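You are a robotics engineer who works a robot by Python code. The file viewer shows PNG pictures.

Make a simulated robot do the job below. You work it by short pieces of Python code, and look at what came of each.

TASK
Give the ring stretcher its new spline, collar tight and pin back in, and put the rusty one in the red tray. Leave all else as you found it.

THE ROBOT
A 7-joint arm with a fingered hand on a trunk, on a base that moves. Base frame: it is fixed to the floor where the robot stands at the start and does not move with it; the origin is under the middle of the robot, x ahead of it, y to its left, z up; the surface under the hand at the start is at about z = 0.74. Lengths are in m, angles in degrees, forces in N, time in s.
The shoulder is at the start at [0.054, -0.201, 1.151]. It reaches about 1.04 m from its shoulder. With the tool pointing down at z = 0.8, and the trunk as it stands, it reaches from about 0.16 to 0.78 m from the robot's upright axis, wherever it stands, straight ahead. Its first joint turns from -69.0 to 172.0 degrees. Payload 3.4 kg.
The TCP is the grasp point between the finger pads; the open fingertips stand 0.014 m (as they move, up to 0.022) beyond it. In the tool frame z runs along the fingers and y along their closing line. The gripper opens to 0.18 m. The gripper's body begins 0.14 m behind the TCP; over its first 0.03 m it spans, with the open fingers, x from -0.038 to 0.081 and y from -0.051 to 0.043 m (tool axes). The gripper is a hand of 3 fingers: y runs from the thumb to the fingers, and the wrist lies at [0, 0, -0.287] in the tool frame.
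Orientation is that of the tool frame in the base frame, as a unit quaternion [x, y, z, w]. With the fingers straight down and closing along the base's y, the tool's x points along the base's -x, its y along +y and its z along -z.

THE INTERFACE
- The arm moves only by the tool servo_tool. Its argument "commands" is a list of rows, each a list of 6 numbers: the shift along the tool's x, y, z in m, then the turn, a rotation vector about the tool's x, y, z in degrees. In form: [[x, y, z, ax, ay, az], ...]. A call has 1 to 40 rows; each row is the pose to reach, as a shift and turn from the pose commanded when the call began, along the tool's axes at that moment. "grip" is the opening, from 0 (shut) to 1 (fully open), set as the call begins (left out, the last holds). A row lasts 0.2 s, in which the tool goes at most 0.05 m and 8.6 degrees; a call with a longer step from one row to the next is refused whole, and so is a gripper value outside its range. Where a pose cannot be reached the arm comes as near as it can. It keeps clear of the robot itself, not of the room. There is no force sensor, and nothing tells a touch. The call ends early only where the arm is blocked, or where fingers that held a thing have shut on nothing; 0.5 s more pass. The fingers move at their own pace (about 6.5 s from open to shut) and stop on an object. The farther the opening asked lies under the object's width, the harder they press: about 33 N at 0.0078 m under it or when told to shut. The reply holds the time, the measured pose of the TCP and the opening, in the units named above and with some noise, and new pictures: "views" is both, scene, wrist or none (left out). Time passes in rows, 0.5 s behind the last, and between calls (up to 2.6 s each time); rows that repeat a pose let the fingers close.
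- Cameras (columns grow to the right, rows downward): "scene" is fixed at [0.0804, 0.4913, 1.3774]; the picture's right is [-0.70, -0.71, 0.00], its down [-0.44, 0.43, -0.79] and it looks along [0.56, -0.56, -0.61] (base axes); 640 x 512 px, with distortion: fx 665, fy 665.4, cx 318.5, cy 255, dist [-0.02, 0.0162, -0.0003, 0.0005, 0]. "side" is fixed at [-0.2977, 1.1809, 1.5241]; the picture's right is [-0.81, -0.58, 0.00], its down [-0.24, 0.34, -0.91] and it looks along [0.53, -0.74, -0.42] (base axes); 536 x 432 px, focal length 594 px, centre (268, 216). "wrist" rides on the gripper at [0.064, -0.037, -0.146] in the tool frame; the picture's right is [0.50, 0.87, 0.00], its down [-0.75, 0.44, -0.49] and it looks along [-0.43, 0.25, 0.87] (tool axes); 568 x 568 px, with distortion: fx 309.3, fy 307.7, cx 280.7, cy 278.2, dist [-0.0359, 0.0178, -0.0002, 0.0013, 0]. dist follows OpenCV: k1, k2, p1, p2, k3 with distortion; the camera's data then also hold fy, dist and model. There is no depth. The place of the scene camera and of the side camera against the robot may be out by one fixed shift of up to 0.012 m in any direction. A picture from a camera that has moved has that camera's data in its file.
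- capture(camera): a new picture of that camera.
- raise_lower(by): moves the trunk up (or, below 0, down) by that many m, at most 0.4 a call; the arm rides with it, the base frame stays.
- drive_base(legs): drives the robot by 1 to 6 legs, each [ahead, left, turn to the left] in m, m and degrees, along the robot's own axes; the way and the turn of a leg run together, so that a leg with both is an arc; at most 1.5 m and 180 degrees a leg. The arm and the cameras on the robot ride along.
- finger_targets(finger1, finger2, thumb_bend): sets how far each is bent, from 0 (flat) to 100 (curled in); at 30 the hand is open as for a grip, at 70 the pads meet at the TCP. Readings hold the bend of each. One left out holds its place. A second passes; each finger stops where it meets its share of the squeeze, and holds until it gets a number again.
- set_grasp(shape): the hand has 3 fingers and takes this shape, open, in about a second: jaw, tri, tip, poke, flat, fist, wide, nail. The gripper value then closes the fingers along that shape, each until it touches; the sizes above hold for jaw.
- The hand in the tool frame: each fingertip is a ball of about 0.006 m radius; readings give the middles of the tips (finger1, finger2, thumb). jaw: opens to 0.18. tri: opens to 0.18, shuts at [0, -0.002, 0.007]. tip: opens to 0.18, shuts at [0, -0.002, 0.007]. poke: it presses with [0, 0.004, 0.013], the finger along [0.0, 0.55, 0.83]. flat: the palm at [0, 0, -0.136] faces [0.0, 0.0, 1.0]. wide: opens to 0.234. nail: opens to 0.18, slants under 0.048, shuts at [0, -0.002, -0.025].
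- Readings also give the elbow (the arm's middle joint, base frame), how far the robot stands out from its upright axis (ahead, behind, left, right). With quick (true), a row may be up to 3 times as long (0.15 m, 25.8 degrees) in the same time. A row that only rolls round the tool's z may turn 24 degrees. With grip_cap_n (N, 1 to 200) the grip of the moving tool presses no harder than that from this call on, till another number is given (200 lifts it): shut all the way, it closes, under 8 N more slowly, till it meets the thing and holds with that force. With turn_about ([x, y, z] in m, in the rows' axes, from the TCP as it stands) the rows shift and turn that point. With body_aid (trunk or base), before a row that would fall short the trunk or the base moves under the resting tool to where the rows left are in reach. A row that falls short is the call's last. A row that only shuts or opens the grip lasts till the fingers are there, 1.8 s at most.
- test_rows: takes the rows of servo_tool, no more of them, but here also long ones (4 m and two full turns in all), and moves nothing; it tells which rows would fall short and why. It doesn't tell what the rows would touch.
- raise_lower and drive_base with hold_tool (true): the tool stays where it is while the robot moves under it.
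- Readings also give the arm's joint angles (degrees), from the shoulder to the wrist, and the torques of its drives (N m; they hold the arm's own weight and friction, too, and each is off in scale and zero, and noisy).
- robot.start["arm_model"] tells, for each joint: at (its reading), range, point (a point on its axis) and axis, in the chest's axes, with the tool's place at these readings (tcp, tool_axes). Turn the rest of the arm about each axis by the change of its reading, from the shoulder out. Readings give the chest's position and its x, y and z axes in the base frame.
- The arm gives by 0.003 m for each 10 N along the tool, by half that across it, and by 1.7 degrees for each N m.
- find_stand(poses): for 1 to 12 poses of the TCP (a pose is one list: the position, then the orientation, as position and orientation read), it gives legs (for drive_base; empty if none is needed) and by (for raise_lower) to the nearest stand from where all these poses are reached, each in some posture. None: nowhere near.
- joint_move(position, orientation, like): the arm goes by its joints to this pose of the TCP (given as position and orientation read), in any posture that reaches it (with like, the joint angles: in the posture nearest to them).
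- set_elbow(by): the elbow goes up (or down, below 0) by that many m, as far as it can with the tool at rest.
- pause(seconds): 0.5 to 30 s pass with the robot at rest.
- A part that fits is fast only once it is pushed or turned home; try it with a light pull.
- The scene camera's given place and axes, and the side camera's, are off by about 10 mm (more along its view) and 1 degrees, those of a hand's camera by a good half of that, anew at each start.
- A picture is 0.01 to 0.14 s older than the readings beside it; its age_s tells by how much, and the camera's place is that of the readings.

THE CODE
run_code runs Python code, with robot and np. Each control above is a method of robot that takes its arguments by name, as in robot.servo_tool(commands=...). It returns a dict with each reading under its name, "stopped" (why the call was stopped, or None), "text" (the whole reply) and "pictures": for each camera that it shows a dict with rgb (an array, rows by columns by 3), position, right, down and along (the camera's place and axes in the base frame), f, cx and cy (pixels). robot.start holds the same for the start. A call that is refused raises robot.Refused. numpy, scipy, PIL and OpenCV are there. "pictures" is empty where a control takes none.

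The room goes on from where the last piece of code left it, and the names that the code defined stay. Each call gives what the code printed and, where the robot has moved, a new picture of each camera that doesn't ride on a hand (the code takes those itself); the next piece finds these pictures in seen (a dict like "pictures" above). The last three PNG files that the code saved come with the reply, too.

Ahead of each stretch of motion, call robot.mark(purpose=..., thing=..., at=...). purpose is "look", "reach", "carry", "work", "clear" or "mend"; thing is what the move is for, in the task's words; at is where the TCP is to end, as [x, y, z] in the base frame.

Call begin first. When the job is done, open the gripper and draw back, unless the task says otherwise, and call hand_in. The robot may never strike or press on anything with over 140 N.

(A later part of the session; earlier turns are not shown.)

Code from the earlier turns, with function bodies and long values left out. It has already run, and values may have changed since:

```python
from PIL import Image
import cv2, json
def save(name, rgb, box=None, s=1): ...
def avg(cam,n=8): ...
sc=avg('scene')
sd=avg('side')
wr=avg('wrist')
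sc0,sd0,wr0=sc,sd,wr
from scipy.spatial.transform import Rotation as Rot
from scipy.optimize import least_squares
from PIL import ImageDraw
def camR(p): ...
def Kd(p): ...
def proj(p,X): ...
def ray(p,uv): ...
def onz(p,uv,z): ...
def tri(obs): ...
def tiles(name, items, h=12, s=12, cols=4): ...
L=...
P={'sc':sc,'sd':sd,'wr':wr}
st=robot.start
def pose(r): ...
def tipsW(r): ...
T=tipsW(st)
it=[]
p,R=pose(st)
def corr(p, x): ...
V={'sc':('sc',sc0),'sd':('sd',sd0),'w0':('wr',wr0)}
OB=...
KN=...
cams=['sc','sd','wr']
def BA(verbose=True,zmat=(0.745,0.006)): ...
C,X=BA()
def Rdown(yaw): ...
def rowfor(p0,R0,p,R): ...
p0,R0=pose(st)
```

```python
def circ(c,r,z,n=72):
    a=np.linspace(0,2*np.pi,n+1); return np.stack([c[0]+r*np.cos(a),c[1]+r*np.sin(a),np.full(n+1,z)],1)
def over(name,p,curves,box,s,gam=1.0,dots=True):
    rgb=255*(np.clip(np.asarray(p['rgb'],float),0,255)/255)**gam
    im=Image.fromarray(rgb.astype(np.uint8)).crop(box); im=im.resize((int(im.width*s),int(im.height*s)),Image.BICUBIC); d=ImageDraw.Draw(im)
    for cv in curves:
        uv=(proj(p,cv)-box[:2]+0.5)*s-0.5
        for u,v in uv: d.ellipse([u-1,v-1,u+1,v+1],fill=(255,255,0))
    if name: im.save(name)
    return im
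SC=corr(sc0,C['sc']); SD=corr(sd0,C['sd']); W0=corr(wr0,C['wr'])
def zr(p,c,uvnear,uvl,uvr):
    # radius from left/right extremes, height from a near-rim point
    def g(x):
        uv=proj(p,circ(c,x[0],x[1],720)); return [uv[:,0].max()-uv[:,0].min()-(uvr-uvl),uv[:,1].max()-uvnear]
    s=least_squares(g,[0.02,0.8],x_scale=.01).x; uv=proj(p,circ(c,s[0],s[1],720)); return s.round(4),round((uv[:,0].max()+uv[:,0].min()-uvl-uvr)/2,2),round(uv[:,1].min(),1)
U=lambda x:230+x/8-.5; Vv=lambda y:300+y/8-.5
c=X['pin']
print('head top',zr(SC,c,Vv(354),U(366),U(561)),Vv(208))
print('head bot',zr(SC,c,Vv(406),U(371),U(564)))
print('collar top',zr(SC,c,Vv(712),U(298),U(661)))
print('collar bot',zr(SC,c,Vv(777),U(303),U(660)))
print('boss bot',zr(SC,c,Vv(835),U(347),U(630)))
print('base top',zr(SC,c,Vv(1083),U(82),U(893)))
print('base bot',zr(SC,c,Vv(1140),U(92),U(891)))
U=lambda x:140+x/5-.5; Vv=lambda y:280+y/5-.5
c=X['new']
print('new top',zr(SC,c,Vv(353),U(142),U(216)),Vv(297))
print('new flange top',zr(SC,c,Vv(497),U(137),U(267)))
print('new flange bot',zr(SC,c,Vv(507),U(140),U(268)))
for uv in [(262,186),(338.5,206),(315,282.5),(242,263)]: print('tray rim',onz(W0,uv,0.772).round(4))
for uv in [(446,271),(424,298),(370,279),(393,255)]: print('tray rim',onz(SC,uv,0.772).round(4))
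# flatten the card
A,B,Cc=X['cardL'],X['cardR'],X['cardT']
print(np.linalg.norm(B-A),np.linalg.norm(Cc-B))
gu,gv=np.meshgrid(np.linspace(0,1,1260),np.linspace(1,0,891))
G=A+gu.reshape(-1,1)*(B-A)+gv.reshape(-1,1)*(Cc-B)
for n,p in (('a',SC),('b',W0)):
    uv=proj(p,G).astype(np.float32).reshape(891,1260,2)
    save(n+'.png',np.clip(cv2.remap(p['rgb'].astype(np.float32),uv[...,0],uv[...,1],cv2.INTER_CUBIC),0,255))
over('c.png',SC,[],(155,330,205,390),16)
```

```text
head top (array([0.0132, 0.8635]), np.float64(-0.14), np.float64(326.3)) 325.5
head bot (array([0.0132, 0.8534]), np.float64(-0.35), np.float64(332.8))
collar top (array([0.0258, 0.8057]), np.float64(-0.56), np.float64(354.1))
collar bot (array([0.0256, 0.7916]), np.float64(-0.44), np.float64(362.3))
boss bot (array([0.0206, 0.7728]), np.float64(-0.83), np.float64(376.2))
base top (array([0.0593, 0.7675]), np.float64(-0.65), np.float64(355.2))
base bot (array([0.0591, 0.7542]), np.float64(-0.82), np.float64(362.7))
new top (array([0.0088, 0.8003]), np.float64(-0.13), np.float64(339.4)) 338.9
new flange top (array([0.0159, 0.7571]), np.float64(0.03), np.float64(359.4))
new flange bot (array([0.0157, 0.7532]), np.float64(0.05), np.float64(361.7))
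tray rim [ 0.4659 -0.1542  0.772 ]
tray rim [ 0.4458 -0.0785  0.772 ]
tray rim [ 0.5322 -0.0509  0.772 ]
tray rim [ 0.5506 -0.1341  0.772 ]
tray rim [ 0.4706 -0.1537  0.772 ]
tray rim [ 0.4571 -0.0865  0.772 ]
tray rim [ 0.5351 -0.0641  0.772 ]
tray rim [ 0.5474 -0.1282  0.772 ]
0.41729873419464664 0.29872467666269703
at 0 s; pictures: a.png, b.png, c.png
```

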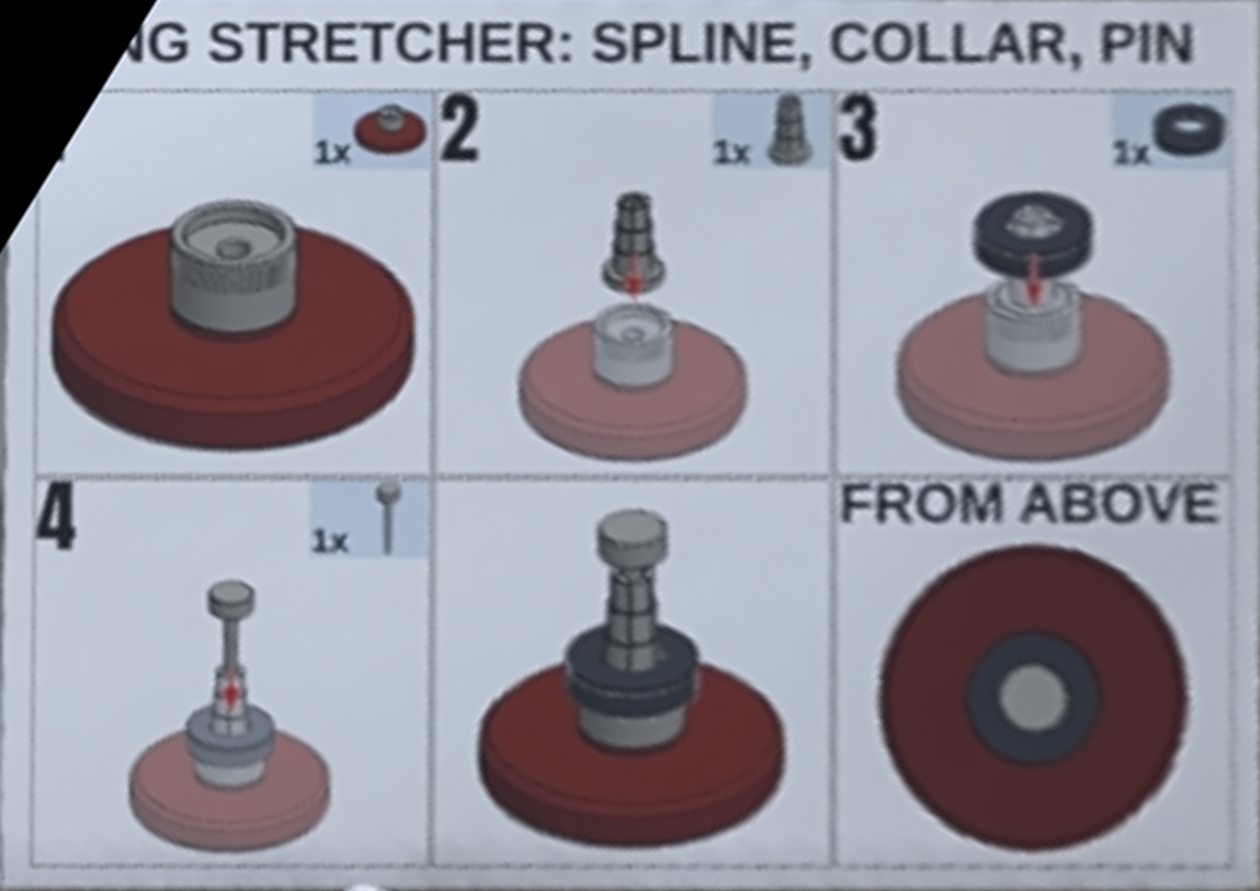

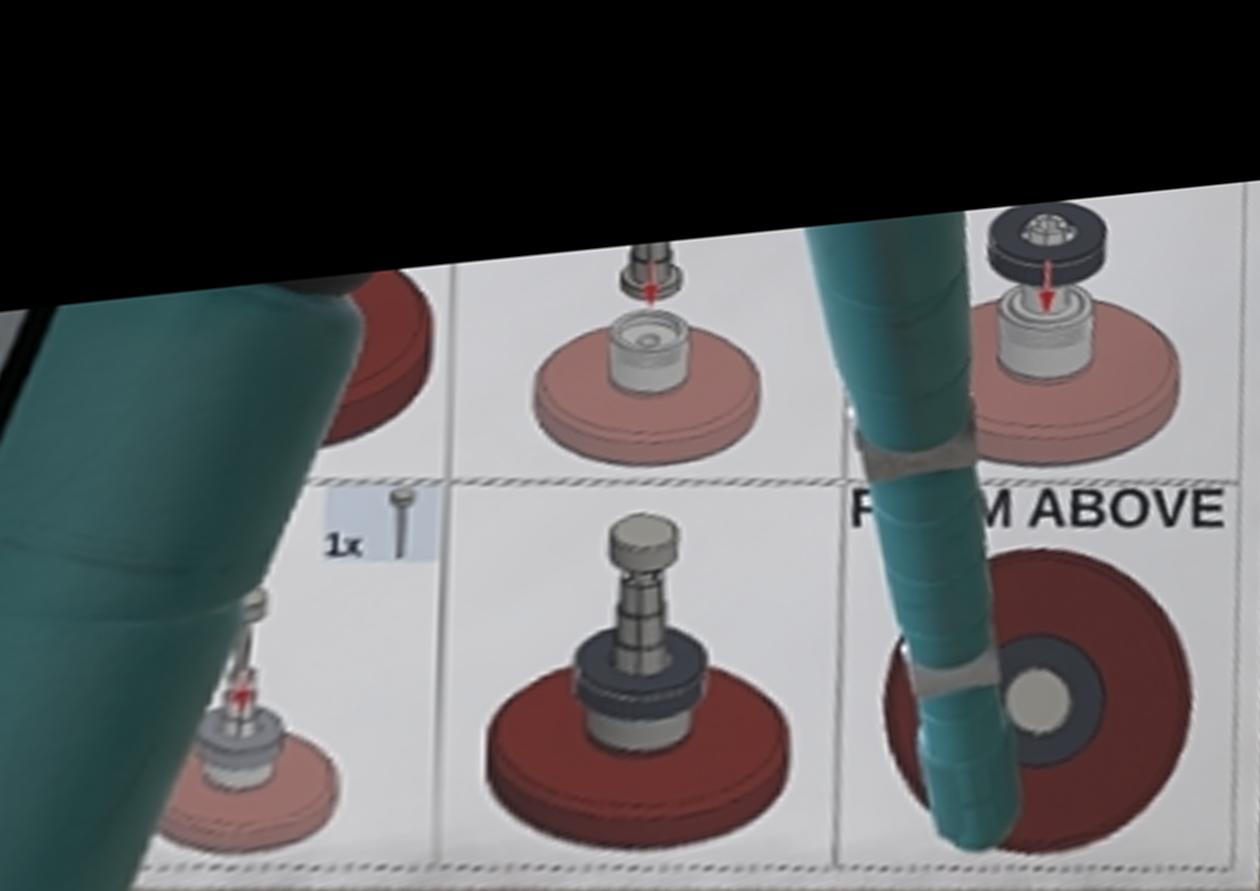

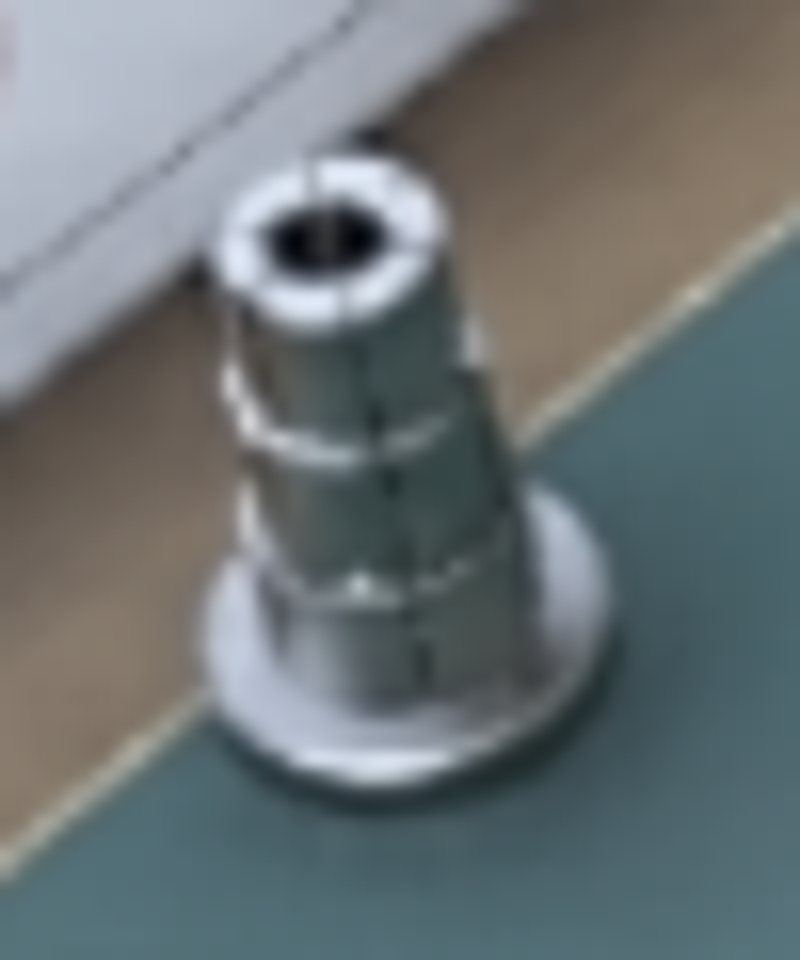

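```python
cmd={'p':np.array(st['position'],float),'R':Rdown(0),'yaw':0.}
LOG=[]
def show(r):
    p,R=pose(r); e=np.degrees((R*cmd['R'].inv()).as_rotvec())
    print('t',r['t'],'stop',r['stopped'],'pos',p,'err mm',((p-cmd['p'])*1000).round(1),'rot err',e.round(2),'w',r['grip_width'])
    print('  tips',r['fingertips'],'bend',r['bend']); print('  q',r['joint angles'],'tq',r['joint torques'],'chest',r['chest position'])
def send(poses,**kw):
    global last
    rows=[rowfor(cmd['p'],cmd['R'],p,R) for p,R in poses]
    r=robot.servo_tool(commands=rows,**kw); cmd['p'],cmd['R']=np.array(poses[-1][0],float),poses[-1][1]
    last=r; LOG.append((dict(cmd),{k:v for k,v in r.items() if k!='pictures'})); return r
def plan(pts,yaw=None,v=0.12,rad=0.03,n=None,tilt=None):
    pts=[cmd['p']]+[np.array(p,float) for p in pts]; path=[pts[0]]
    for a,b,c in zip(pts,pts[1:],pts[2:]):
        d1=min(rad,np.linalg.norm(b-a)*.5); d2=min(rad,np.linalg.norm(c-b)*.5)
        s=b+(a-b)/np.linalg.norm(a-b)*d1; e=b+(c-b)/np.linalg.norm(c-b)*d2
        for t in np.linspace(0,1,12): path.append((1-t)**2*s+2*t*(1-t)*b+t*t*e)
    path.append(pts[-1]); path=np.array(path); S=np.r_[0,np.cumsum(np.linalg.norm(np.diff(path,axis=0),axis=1)+1e-9)]
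    y0=cmd['yaw']; y1=y0 if yaw is None else yaw
    t0=(cmd['R']*Rdown(y0).inv()).as_rotvec(); t1=t0 if tilt is None else np.radians(np.r_[tilt,0])
    if n is None: n=int(max(2,np.ceil(S[-1]/v/0.2),np.ceil(abs(y1-y0)/5.2)))
    out=[]
    for i in range(1,n+1):
        t=i/n; u=t*t*(3-2*t)
        out.append((np.array([np.interp(u*S[-1],S,path[:,k]) for k in range(3)]),Rot.from_rotvec(t0+(t1-t0)*u)*Rdown(y0+(y1-y0)*u)))
    return out,y1
def move(pts,yaw=None,v=0.12,rad=0.03,n=None,tilt=None,**kw):
    ps,y1=plan(pts,yaw,v,rad,n,tilt); r=send(ps,**kw); cmd['yaw']=y1; show(r); return r
def grip(g,n=1,**kw):
    r=send([(cmd['p'],cmd['R'])]*n,grip=g,**kw); show(r); return r
def mark(purpose,thing,at): robot.mark(purpose=purpose,thing=thing,at=[float(a) for a in at])
SN={}
def snap(k,n=5):
    SN[k]={'w':avg('wrist',n),'sc':avg('scene',n),'sd':avg('side',3),'r':{a:b for a,b in last.items() if a!='pictures'},'cmd':dict(cmd)}; return SN[k]
mark('reach','pin',[0.469,0.150,0.866])
r=move([[0.469,0.150,0.908]],yaw=42,n=18,grip=0.30)
print(r['text'])
s=snap('h1'); save('a.png',s['w']['rgb'],None,2)
```

```text
t 5.0 stop None pos [0.468  0.1506 0.9082] err mm [-1.   0.6  0.2] rot err [ 0.15 -0.07  0.09] w 0.0548
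  tips [[0.0287, 0.0161, 0.0071], [-0.0286, 0.0158, 0.0075], [-0.0001, -0.0331, 0.0076]] bend [58.0, 58.0, 58.0]
  q [96.2, 4.7, -82.4, 85.6, -91.2, 97.5, 128.7] tq [24.64, 0.58, 9.14, -0.35, 0.63, -0.04, 0.01] chest [0.0384, -0.0026, 1.1527]
t: 5.0
position: [0.468, 0.1506, 0.9082]
orientation: [-0.359, 0.933, 0.001, 0.001]
grip_width: 0.0548
shape: jaw
bend: [58.0, 58.0, 58.0]
fingertips: [[0.0287, 0.0161, 0.0071], [-0.0286, 0.0158, 0.0075], [-0.0001, -0.0331, 0.0076]]
joint angles: [96.2, 4.7, -82.4, 85.6, -91.2, 97.5, 128.7]
joint torques: [24.64, 0.58, 9.14, -0.35, 0.63, -0.04, 0.01]
elbow: [0.4401, -0.2007, 1.1517]
joints allow a turn about the tool's z of: [40.0, -300.0]
trunk travel left (down, up): [-0.259, 0.284]
robot x, y, heading: [0.0001, 0.0002, 0.1]
stands out: [0.577, 0.255, 0.235, 0.274]
chest position: [0.0384, -0.0026, 1.1527]
chest axes: [[0.993, 0.0002, -0.1179], [0.0, 1.0, 0.0016], [0.1179, -0.0016, 0.993]]
at 5 s; pictures: scene, side, a.png
```

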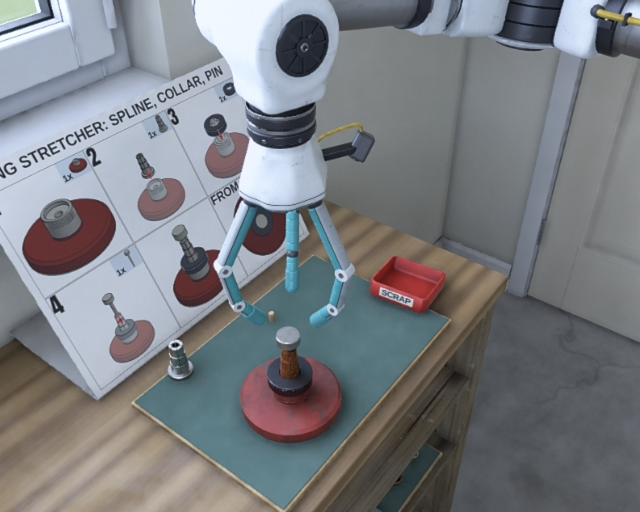

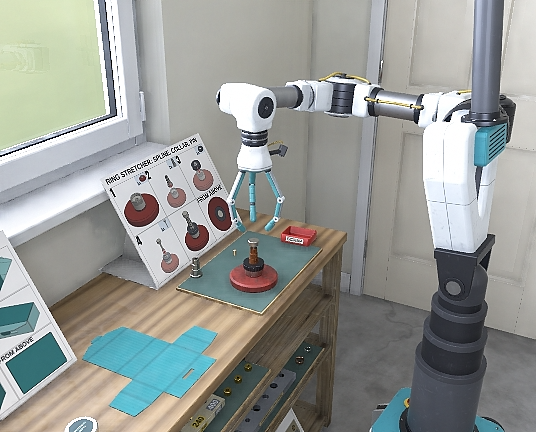

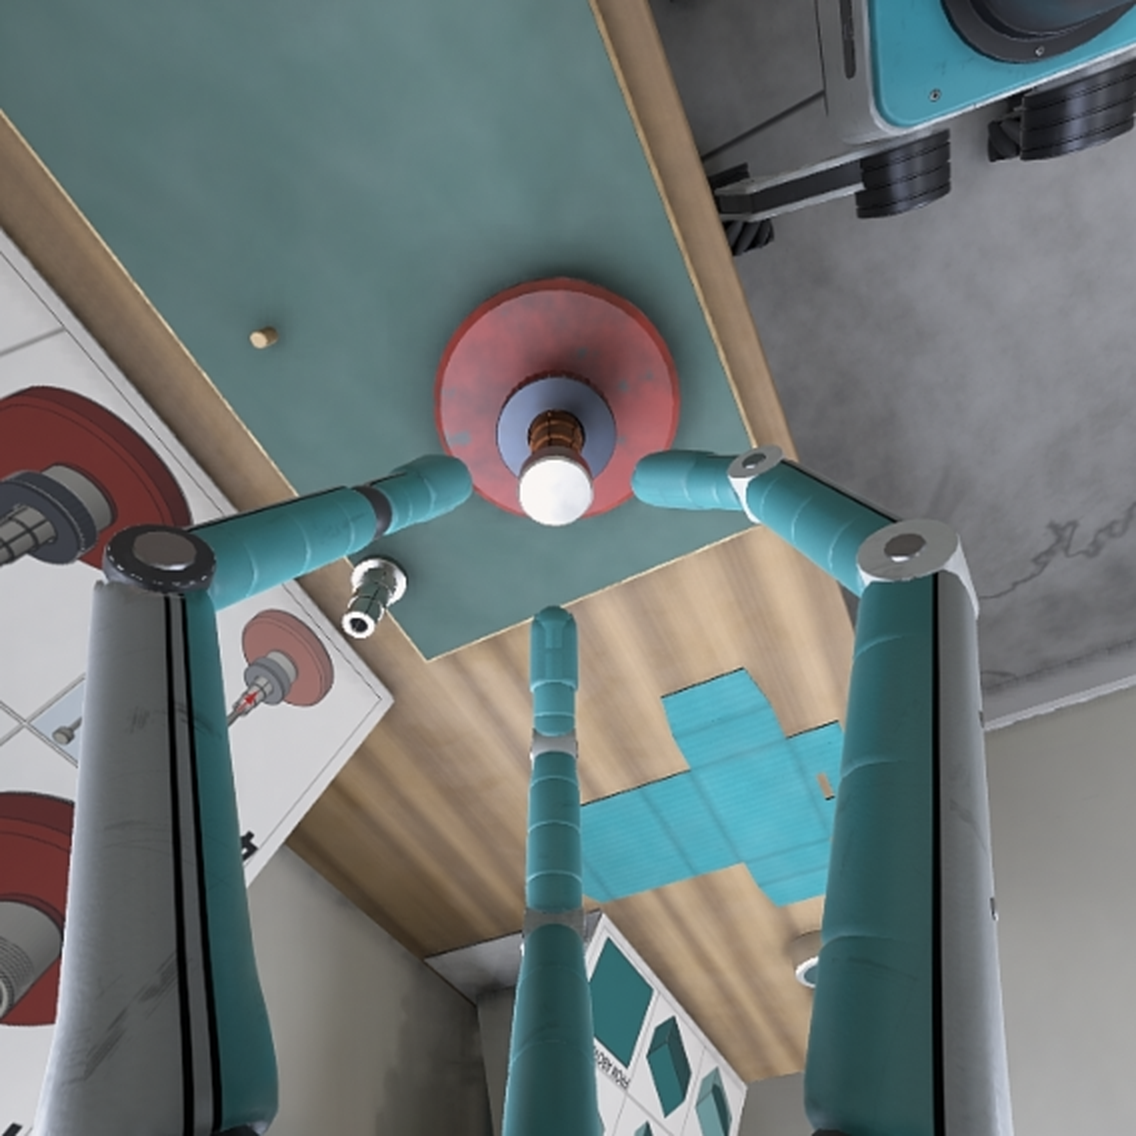

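```python
s=SN['h1']; T1=tipsW(s['r'])
W1=corr(s['w'],C['wr']); S1=corr(s['sc'],C['sc']); D1=corr(s['sd'],C['sd'])
o={'peg':(128.5,169.3),'matFL':(213,330.5),'cardL':(197,349.5),'pin':(277.3,245),'new':(178.7,311.3)}
for k in o: print(k,proj(W1,X[k]).round(1),o[k])
tiles('a.png',[(W1,uv,k) for k,uv in o.items()]+[(W1,uv,'t') for uv in proj(W1,T1)],h=21,s=7)
tiles('b.png',[(S1,uv,'t') for uv in proj(S1,T1)]+[(D1,uv,'t') for uv in proj(D1,T1)],h=16,s=10,cols=3)
over('c.png',S1,[],(205,250,365,400),6)
for i in range(6):
    w=robot.capture(camera='wrist')['pictures']['wrist']; print(w['position'],w['along'],w['right'])
```

```text
peg [[126.7 164. ]] (128.5, 169.3)
matFL [[213.6 330. ]] (213, 330.5)
cardL [[197.6 347.7]] (197, 349.5)
pin [[277.5 241.3]] (277.3, 245)
new [[179.4 310.3]] (178.7, 311.3)
[0.4438 0.0819 1.0536] [ 0.1538  0.4687 -0.8699] [-0.9511  0.309  -0.0016]
[0.4438 0.0819 1.0536] [ 0.1538  0.4687 -0.8699] [-0.9511  0.309  -0.0016]
[0.4438 0.0819 1.0536] [ 0.1538  0.4687 -0.8699] [-0.9511  0.309  -0.0016]
[0.4438 0.0819 1.0536] [ 0.1538  0.4687 -0.8699] [-0.9511  0.309  -0.0016]
[0.4438 0.0819 1.0536] [ 0.1538  0.4687 -0.8699] [-0.9511  0.309  -0.0016]
[0.4438 0.0819 1.0536] [ 0.1538  0.4687 -0.8699] [-0.9511  0.309  -0.0016]
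at 5 s; pictures: a.png, b.png, c.png
```

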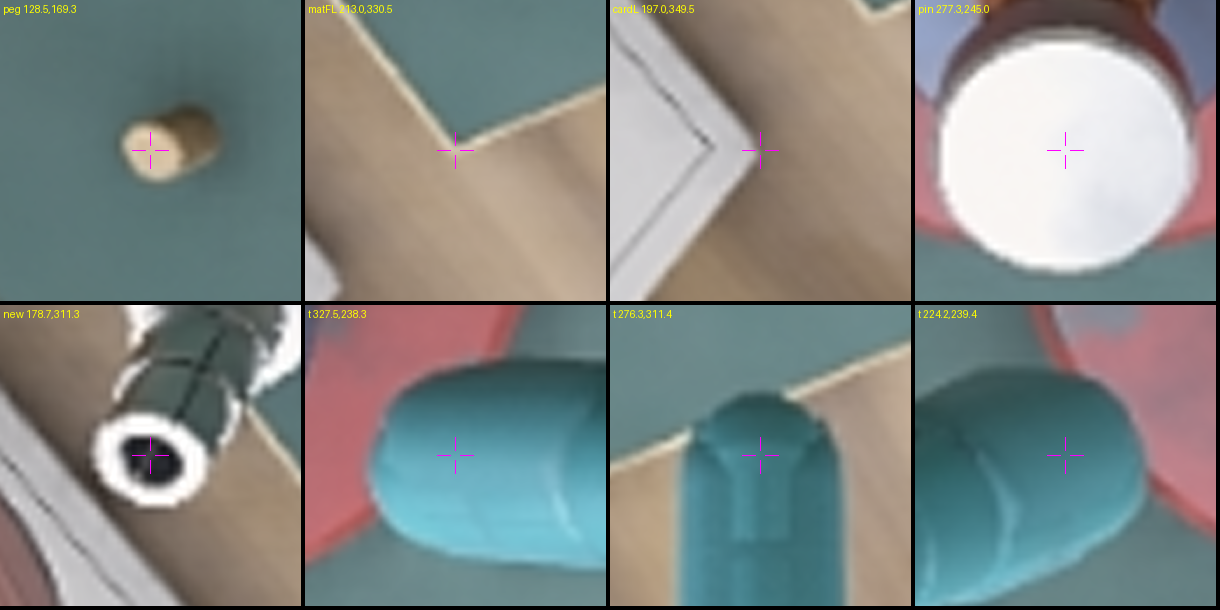

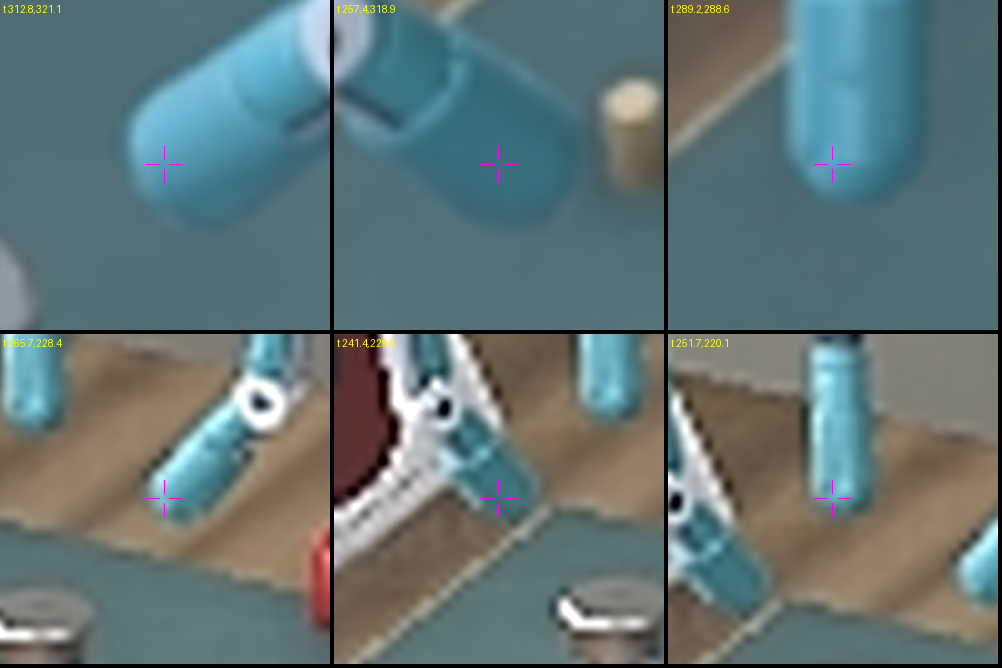

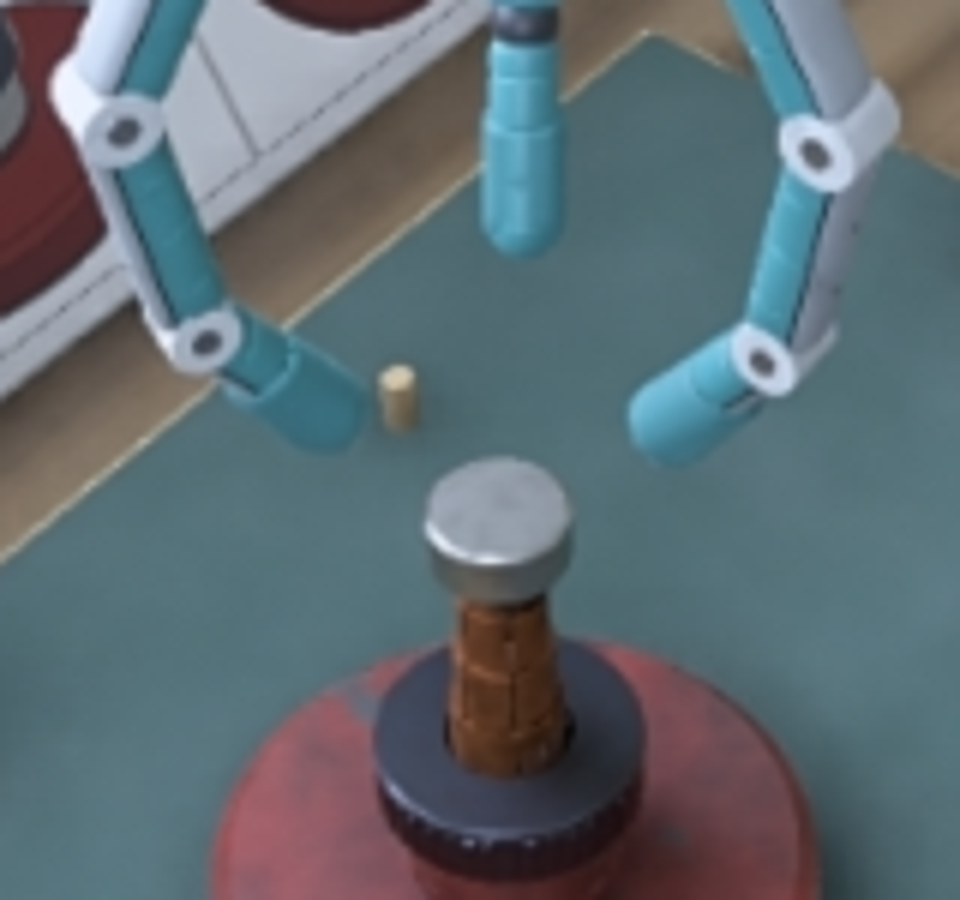

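```python
V['w1']=('wr',s['w'])
for k,uv in {'peg':(128.9,169.6),'matFL':(212.8,330.8),'cardL':(196.9,349.4),'pin':(277.5,245.3),'new':(178.8,312.0)}.items(): OB[k]['w1']=uv
KN+=[('sc',T1[0],(314.8,321),.8),('sc',T1[1],(260.2,319.2),.8),('sc',T1[2],(291.5,287.5),.8),
     ('sd',T1[0],(266.9,228),.7),('sd',T1[1],(242.6,228.3),.7),('sd',T1[2],(252.5,219.2),.7),
     ('w1',T1[0],(327,239.5),1.2),('w1',T1[1],(276.5,312),1.2),('w1',T1[2],(224,240),1.2)]
C,X=BA()
from scipy.ndimage import map_coordinates, gaussian_filter
def edges(p,Xs,w=3,sig=0.6):
    uv=proj(p,Xs); t=np.gradient(uv,axis=0); t/=np.linalg.norm(t,axis=1)[:,None]; n=np.stack([t[:,1],-t[:,0]],1)
    d=np.arange(-w,w+.01,.1); pts=uv[:,None]+d[None,:,None]*n[:,None]
    prof=np.stack([map_coordinates(gaussian_filter(np.asarray(p['rgb'],float)[...,c],sig),[pts[...,1],pts[...,0]],order=3) for c in range(3)],-1)
    g=np.linalg.norm(np.gradient(prof,axis=1),axis=2); k=g.argmax(1); ok=(k>0)&(k<len(d)-1)
    return uv+d[k][:,None]*n,n,ok,g.max(1)*10
def arc(p,c,r,z,a0=-180,a1=180,n=60):
    b=np.arctan2(p['position'][1]-c[1],p['position'][0]-c[0]); a=b+np.radians(np.linspace(a0,a1,n))
    return a
def fitc(views,c,r,z,w=3,fix=None,its=3):
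    x=np.array([c[0],c[1],z,r],float); free=[i for i,k in enumerate('xyzr') if k not in (fix or '')]
    pts=lambda x,a:np.stack([x[0]+x[3]*np.cos(a),x[1]+x[3]*np.sin(a),np.full(len(a),x[2])],1)
    for it in range(its):
        E=[]
        for p,a0,a1 in views:
            a=arc(p,x,x[3],x[2],a0,a1); e,n,ok,g=edges(p,pts(x,a),w if it==0 else min(w,2)); E.append((p,a[ok],e[ok],n[ok]))
        def f(y):
            xx=x.copy(); xx[free]=y; return np.concatenate([((proj(p,pts(xx,a))-e)*n).sum(1) for p,a,e,n in E if len(a)])
        s=least_squares(f,x[free],loss='cauchy',f_scale=.4,x_scale=.001); x[free]=s.x
    return x.round(4),round(float(np.median(abs(s.fun))),2),len(s.fun)
W1=corr(s['w'],C['wr']); S1=corr(s['sc'],C['sc']); D1=corr(s['sd'],C['sd'])
c=X['pin']; dz=c[2]-0.8638
F={}
F['head']=fitc([(W1,-180,180),(S1,-180,180)],c,.013,c[2])
F['collar']=fitc([(W1,-130,130),(S1,-140,140)],c,.0258,.8057+dz)
F['base']=fitc([(W1,80,105),(W1,-105,-80),(W1,130,155),(W1,-155,-130),(S1,90,155),(S1,-155,-90)],c,.0593,.766+dz)
F['basebot']=fitc([(W1,-70,70),(S1,-80,80)],c,.0593,.754+dz)
F['collarbot']=fitc([(W1,-60,60),(S1,-80,80)],c,.0258,.7916+dz)
c=X['new']
F['new']=fitc([(W1,-180,180),(S1,-180,180)],c,.0088,c[2],w=1.5)
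F['newbore']=fitc([(W1,-180,180),(S1,-180,180)],c,.0047,c[2],w=1.5)
for k,v in F.items(): print(k,v)
cv=[circ(v[0],v[0][3],v[0][2],48) for v in F.values()]
over('a.png',W1,cv,(160,130,350,330),6); over('b.png',S1,cv,(155,300,355,450),6)
```

```text
cost 19.24874955826377
sc [ 3.  -9.3 -4.2] [-1.2  -0.02  0.32] +- [3.1 2.6 2.4]
sd [ 4.1 -5.1  3.8] [-0.52  0.42 -0.17] +- [5.8 5.3 6.4]
wr [  0.9  -5.2 -12.2] [-0.12 -0.    0.55] +- [1.1 0.9 0.9]
matFR [ 0.654  -0.0653  0.7467] [1.6 1.2 1.3] {'sc': (0.0, -0.2), 'sd': (-0.2, 0.4), 'w0': (-0.1, -0.2)}
matNR [ 0.4185 -0.0987  0.7467] [0.8 0.7 1.3] {'sc': (-0.1, 0.2), 'sd': (-0.1, -0.2), 'w0': (-0.1, 0.2)}
matFL [0.605  0.2904 0.7466] [1.6 1.2 1.3] {'sc': (0.6, -0.3), 'sd': (-0.4, 0.2), 'w1': (0.0, 0.5)}
matNL [0.3697 0.2564 0.7467] [1.  0.9 1.3] {'sc': (0.0, 0.3), 'sd': (0.1, -0.0)}
peg [0.5905 0.077  0.7619] [1.3 1.1 1.5] {'sc': (-0.3, 0.3), 'sd': (-0.1, 0.2), 'w0': (0.4, 0.3), 'w1': (-0.2, -0.5)}
cardR [ 0.6992 -0.1008  0.7424] [1.9 1.5 1.7] {'sc': (-0.2, -0.0), 'sd': (0.0, 0.3), 'w0': (-0.1, -0.2)}
cardL [0.6418 0.316  0.7418] [1.9 1.4 1.6] {'sc': (-0.3, 0.0), 'sd': (0.3, -0.7), 'w1': (0.1, -0.1)}
cardT [ 0.8424 -0.0773  1.0066] [8.1 6.6 4.1] {'sc': (0.1, 0.1), 'sd': (-0.1, -0.2)}
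pin [0.4687 0.1537 0.8633] [0.5 0.5 0.8] {'sc': (0.0, 0.2), 'sd': (0.1, -0.3), 'w1': (-0.1, 0.0)}
new [0.601  0.2196 0.7983] [1.3 1.  1.2] {'sc': (0.0, -0.0), 'sd': (0.0, 0.1), 'w1': (-0.0, 0.0)}
[('sc', -0.3, -1.4), ('sc', 1.5, 0.2), ('sd', -0.1, -0.5), ('sd', 0.7, -0.1), ('w0', -5.6, 1.4), ('w0', 1.1, 1.1), ('w0', 4.3, 0.5), ('sc', -0.0, -0.6), ('sc', -0.2, -0.8), ('sc', -0.2, 0.7), ('sd', -0.3, -0.2), ('sd', -0.0, 0.7), ('sd', 0.1, 0.4), ('w1', -0.4, -0.4), ('w1', -0.1, -0.7), ('w1', 0.8, 0.5)]
head (array([0.4691, 0.1543, 0.8633, 0.0126]), 0.31, 120)
collar (array([0.4685, 0.1541, 0.8033, 0.0258]), 0.2, 119)
base (array([0.4687, 0.1536, 0.7666, 0.0595]), 0.13, 303)
basebot (array([0.4674, 0.1542, 0.7514, 0.0586]), 0.19, 110)
collarbot (array([0.4676, 0.1545, 0.7907, 0.025 ]), 0.16, 93)
new (array([0.6012, 0.2196, 0.7982, 0.0084]), 0.1, 110)
newbore (array([0.6011, 0.2199, 0.7982, 0.0045]), 0.2, 120)
at 5 s; pictures: a.png, b.png
```

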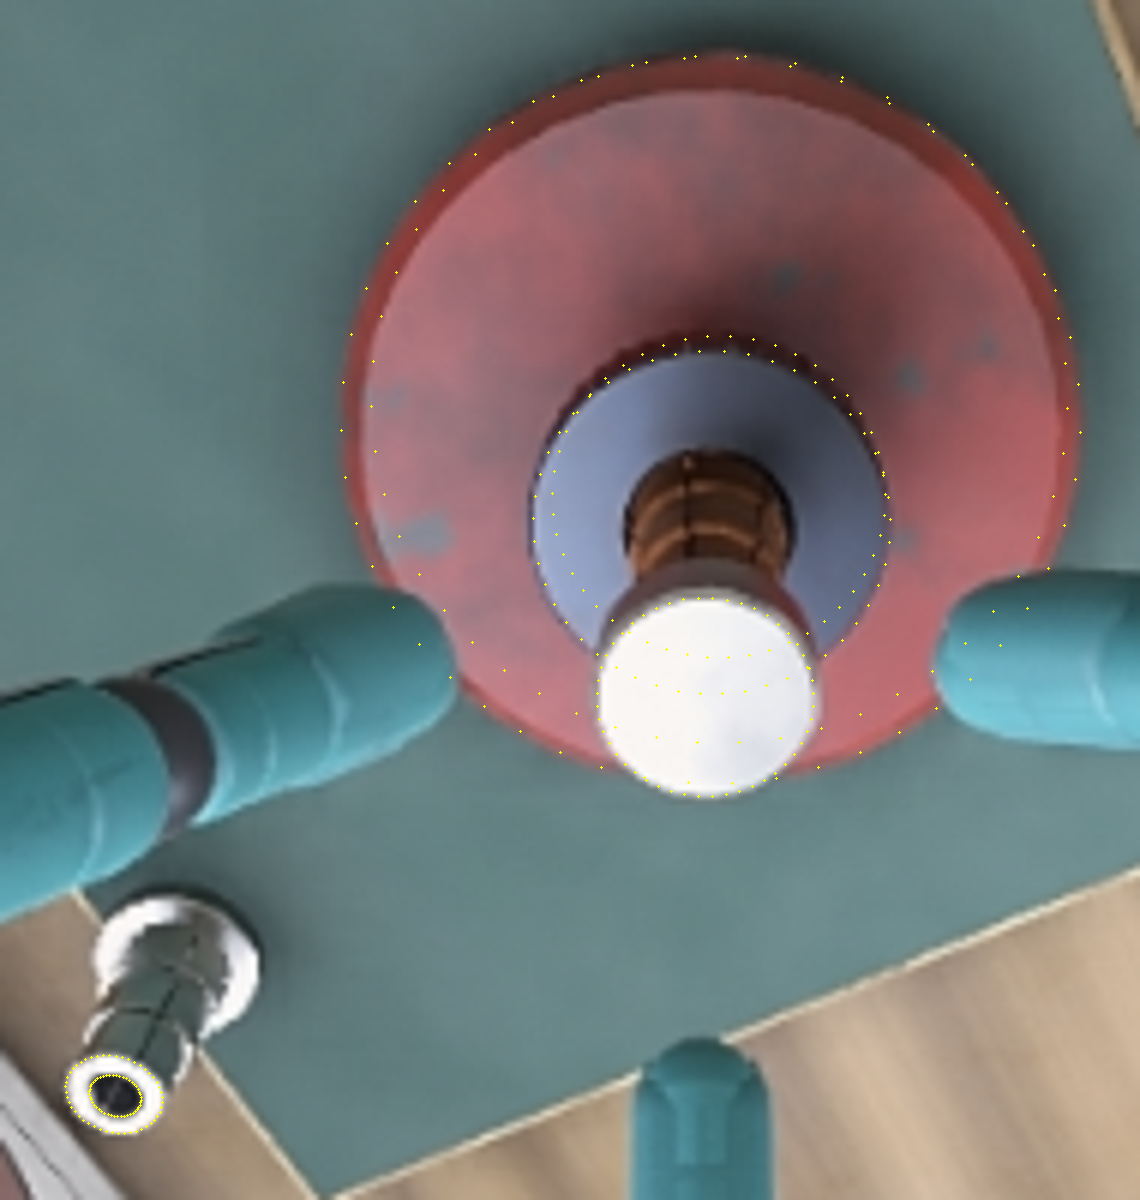

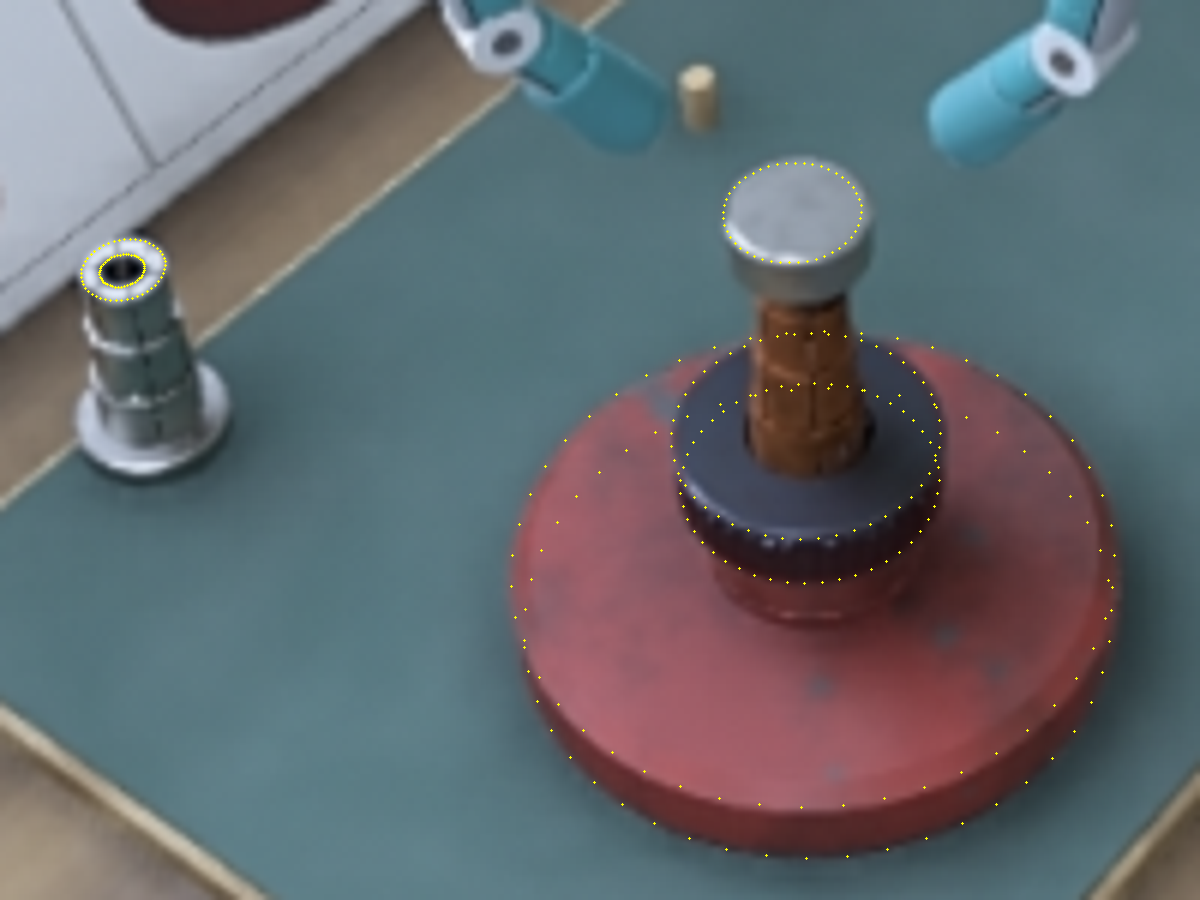

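```python
mark('reach','pin',[0.4688,0.154,0.8648])
r=move([[0.4694,0.1535,0.885],[0.4694,0.1535,0.8646]],n=6,grip=0.2)
def cams3(s): return corr(s['w'],C['wr']),corr(s['sc'],C['sc']),corr(s['sd'],C['sd'])
def look(k,at=None,cv=[],hw=70,hs=55,hd=35,gam=1.0,new=True):
    s=snap(k) if new else SN[k]; W,S,D=cams3(s); at=cmd['p']-[0,0,0.02] if at is None else np.array(at)
    ims=[]
    for p,h in ((W,hw),(S,hs),(D,hd)):
        u,v=proj(p,at)[0].astype(int); ims.append(over(None,p,cv,(u-h,v-h,u+h,v+h),640/(2*h),gam))
    out=Image.new('RGB',(1920,640))
    for i,im in enumerate(ims): out.paste(im,(640*i,0))
    out.save('a.png'); return W,S,D
W,S,D=look('g1')
print(fitc([(W,-100,100),(S,-180,180)],[.4687,.1539],.013,.8633))
print(fitc([(W,-130,130),(S,-140,140)],[.4687,.1539],.0258,.8035))
```

```text
t 6.7 stop None pos [0.4689 0.1547 0.8653] err mm [-0.5  1.2  0.7] rot err [0.11 0.04 0.09] w 0.0356
  tips [[0.0206, 0.0125, 0.0067], [-0.0212, 0.0121, 0.0069], [-0.0008, -0.0233, 0.0074]] bend [62.0, 62.0, 62.0]
  q [93.0, 4.4, -85.0, 85.3, -94.1, 94.5, 128.6] tq [24.34, 0.98, 9.15, 0.27, 0.55, -0.19, -0.05] chest [0.0384, -0.0025, 1.1527]
(array([0.47  , 0.1545, 0.8635, 0.0127]), 0.22, 120)
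(array([0.469 , 0.1542, 0.803 , 0.0258]), 0.4, 113)
at 7 s; pictures: scene, side, a.png
```

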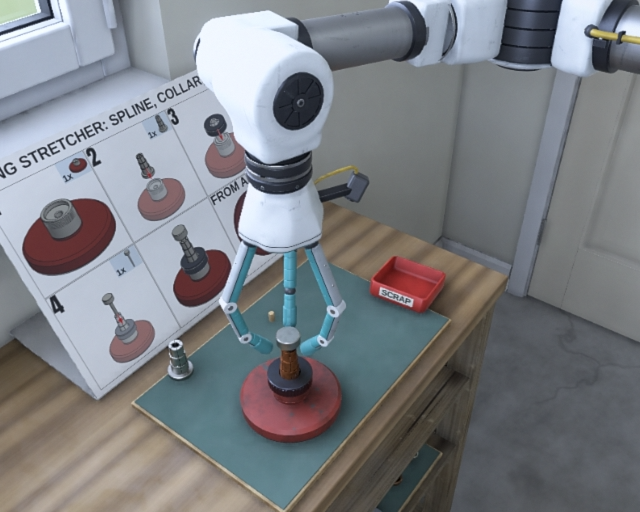

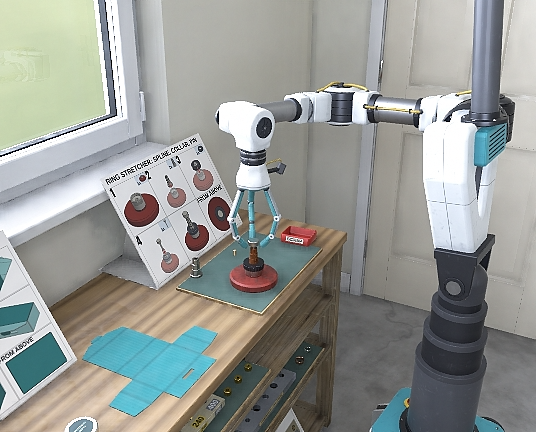

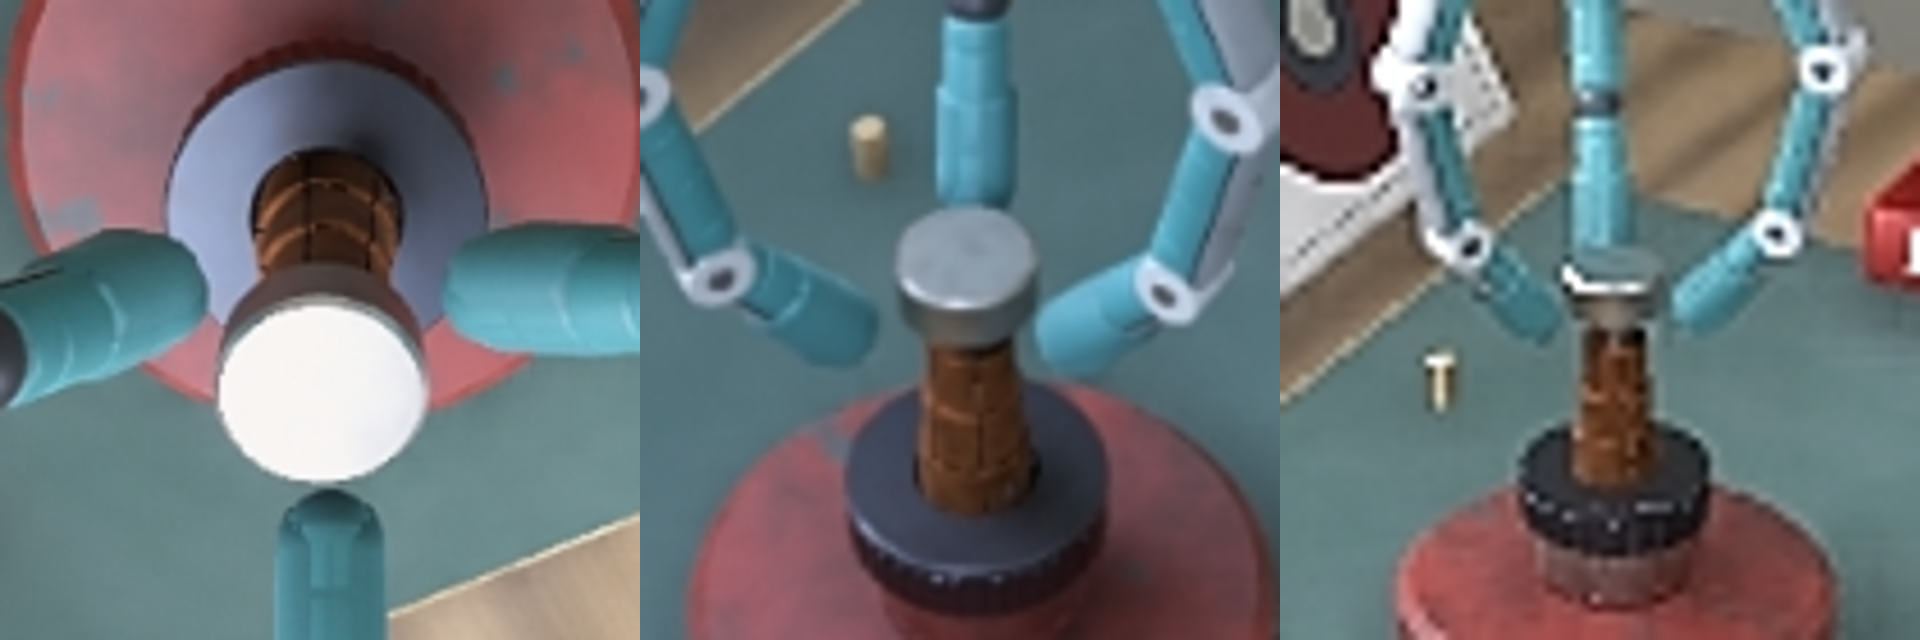

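```python
r=grip(0.0,grip_cap_n=15)
W,S,D=look('g1b')
print(fitc([(W,-180,180),(S,-180,180)],[.4687,.1539],.013,.8633))
print(r['text'])
```

```text
t 8.0 stop None pos [0.4692 0.1544 0.8649] err mm [-0.2  0.9  0.3] rot err [ 0.15 -0.07  0.09] w 0.0233
  tips [[0.0143, 0.01, 0.0073], [-0.0135, 0.0091, 0.0075], [0.0001, -0.0158, 0.0055]] bend [65.0, 66.0, 65.0]
  q [93.0, 4.5, -85.0, 85.3, -94.2, 94.4, 128.6] tq [24.73, -0.48, 9.84, 0.41, 0.89, -0.2, 0.02] chest [0.0385, -0.0026, 1.1527]
(array([0.4683, 0.155 , 0.865 , 0.0124]), 0.26, 110)
t: 8.0
position: [0.4692, 0.1544, 0.8649]
orientation: [-0.359, 0.933, 0.001, 0.001]
grip_width: 0.0233
shape: jaw
bend: [65.0, 66.0, 65.0]
fingertips: [[0.0143, 0.01, 0.0073], [-0.0135, 0.0091, 0.0075], [0.0001, -0.0158, 0.0055]]
joint angles: [93.0, 4.5, -85.0, 85.3, -94.2, 94.4, 128.6]
joint torques: [24.73, -0.48, 9.84, 0.41, 0.89, -0.2, 0.02]
elbow: [0.4376, -0.2, 1.1303]
joints allow a turn about the tool's z of: [40.0, -300.0]
trunk travel left (down, up): [-0.259, 0.284]
robot x, y, heading: [0.0001, 0.0002, 0.1]
stands out: [0.577, 0.255, 0.235, 0.274]
chest position: [0.0385, -0.0026, 1.1527]
chest axes: [[0.993, 0.0002, -0.118], [0.0, 1.0, 0.0015], [0.118, -0.0015, 0.993]]
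at 8 s; pictures: scene, side, a.png
```

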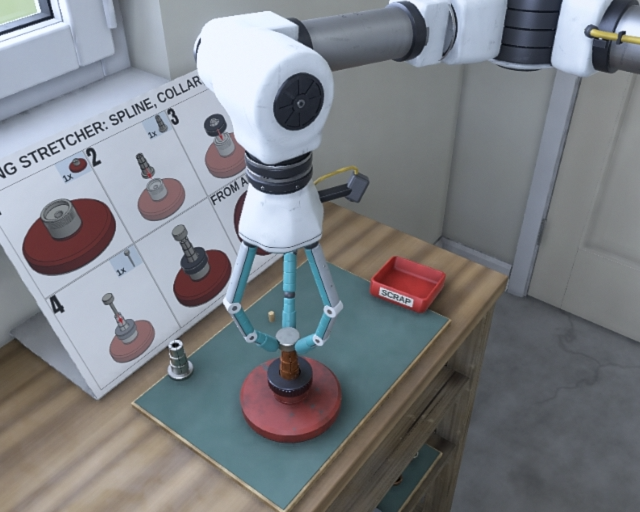

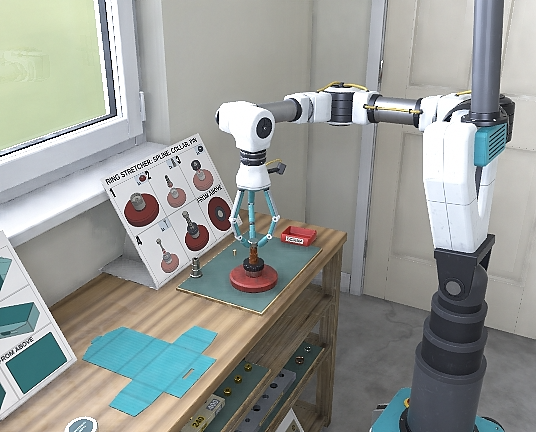

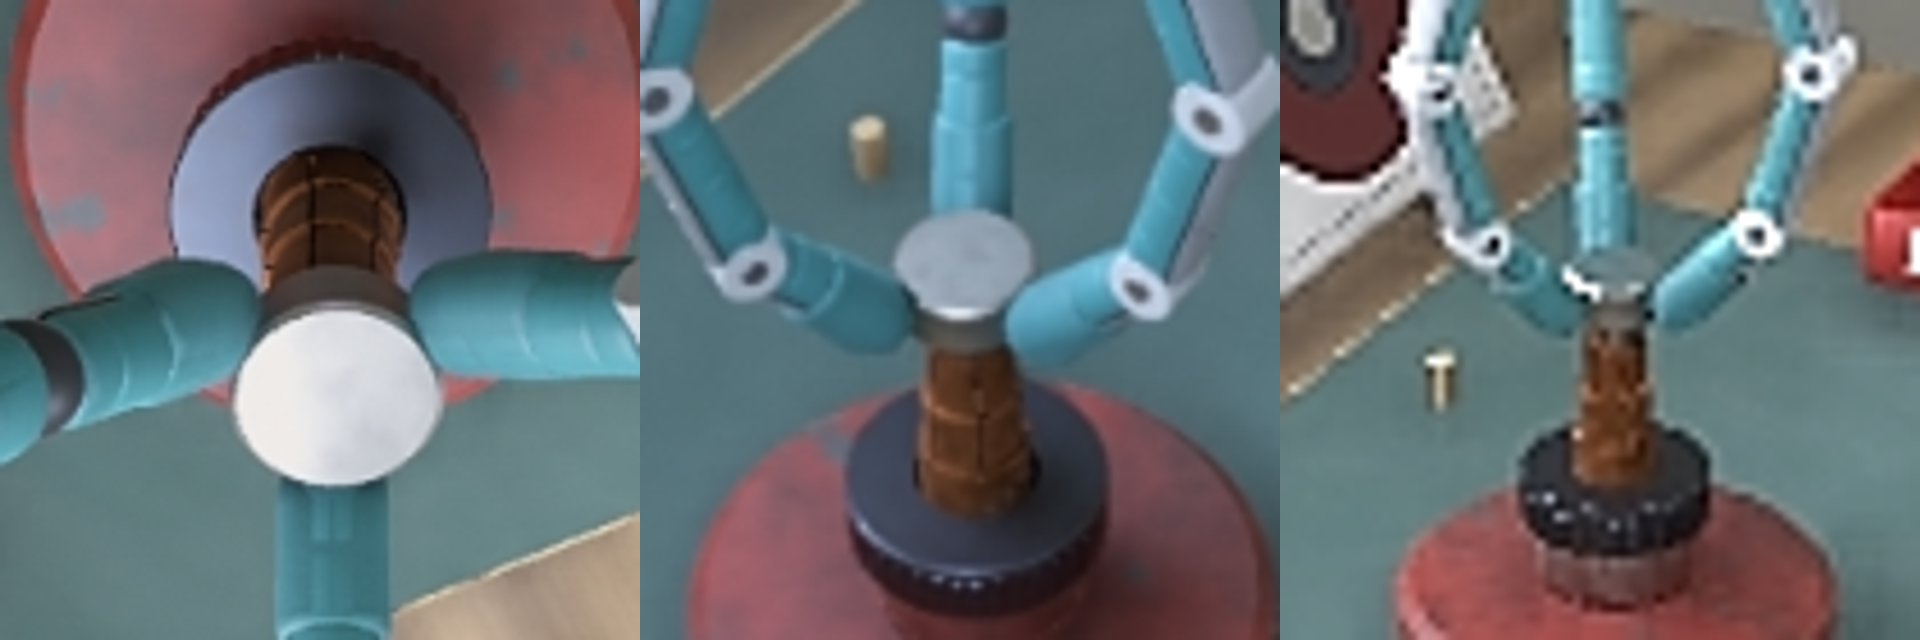

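```python
mark('carry','pin',[0.469,0.154,0.95])
r=move([[0.4694,0.1532,0.950]],n=8)
W,S,D=look('l1',at=cmd['p']-[0,0,0.045],hw=80,hs=65,hd=42)
```

```text
t 10.0 stop None pos [0.4682 0.1549 0.9517] err mm [-1.2  1.7  1.7] rot err [ 0.15 -0.07  0.09] w 0.0233
  tips [[0.0154, 0.0098, 0.0063], [-0.0135, 0.0091, 0.0075], [0.0, -0.016, 0.0064]] bend [65.0, 66.0, 65.0]
  q [99.6, 3.7, -80.0, 83.7, -88.4, 100.4, 128.4] tq [25.28, 1.09, 9.19, -0.77, 0.83, -0.03, 0.0] chest [0.0384, -0.0025, 1.1527]
at 10 s; pictures: scene, side, a.png
```

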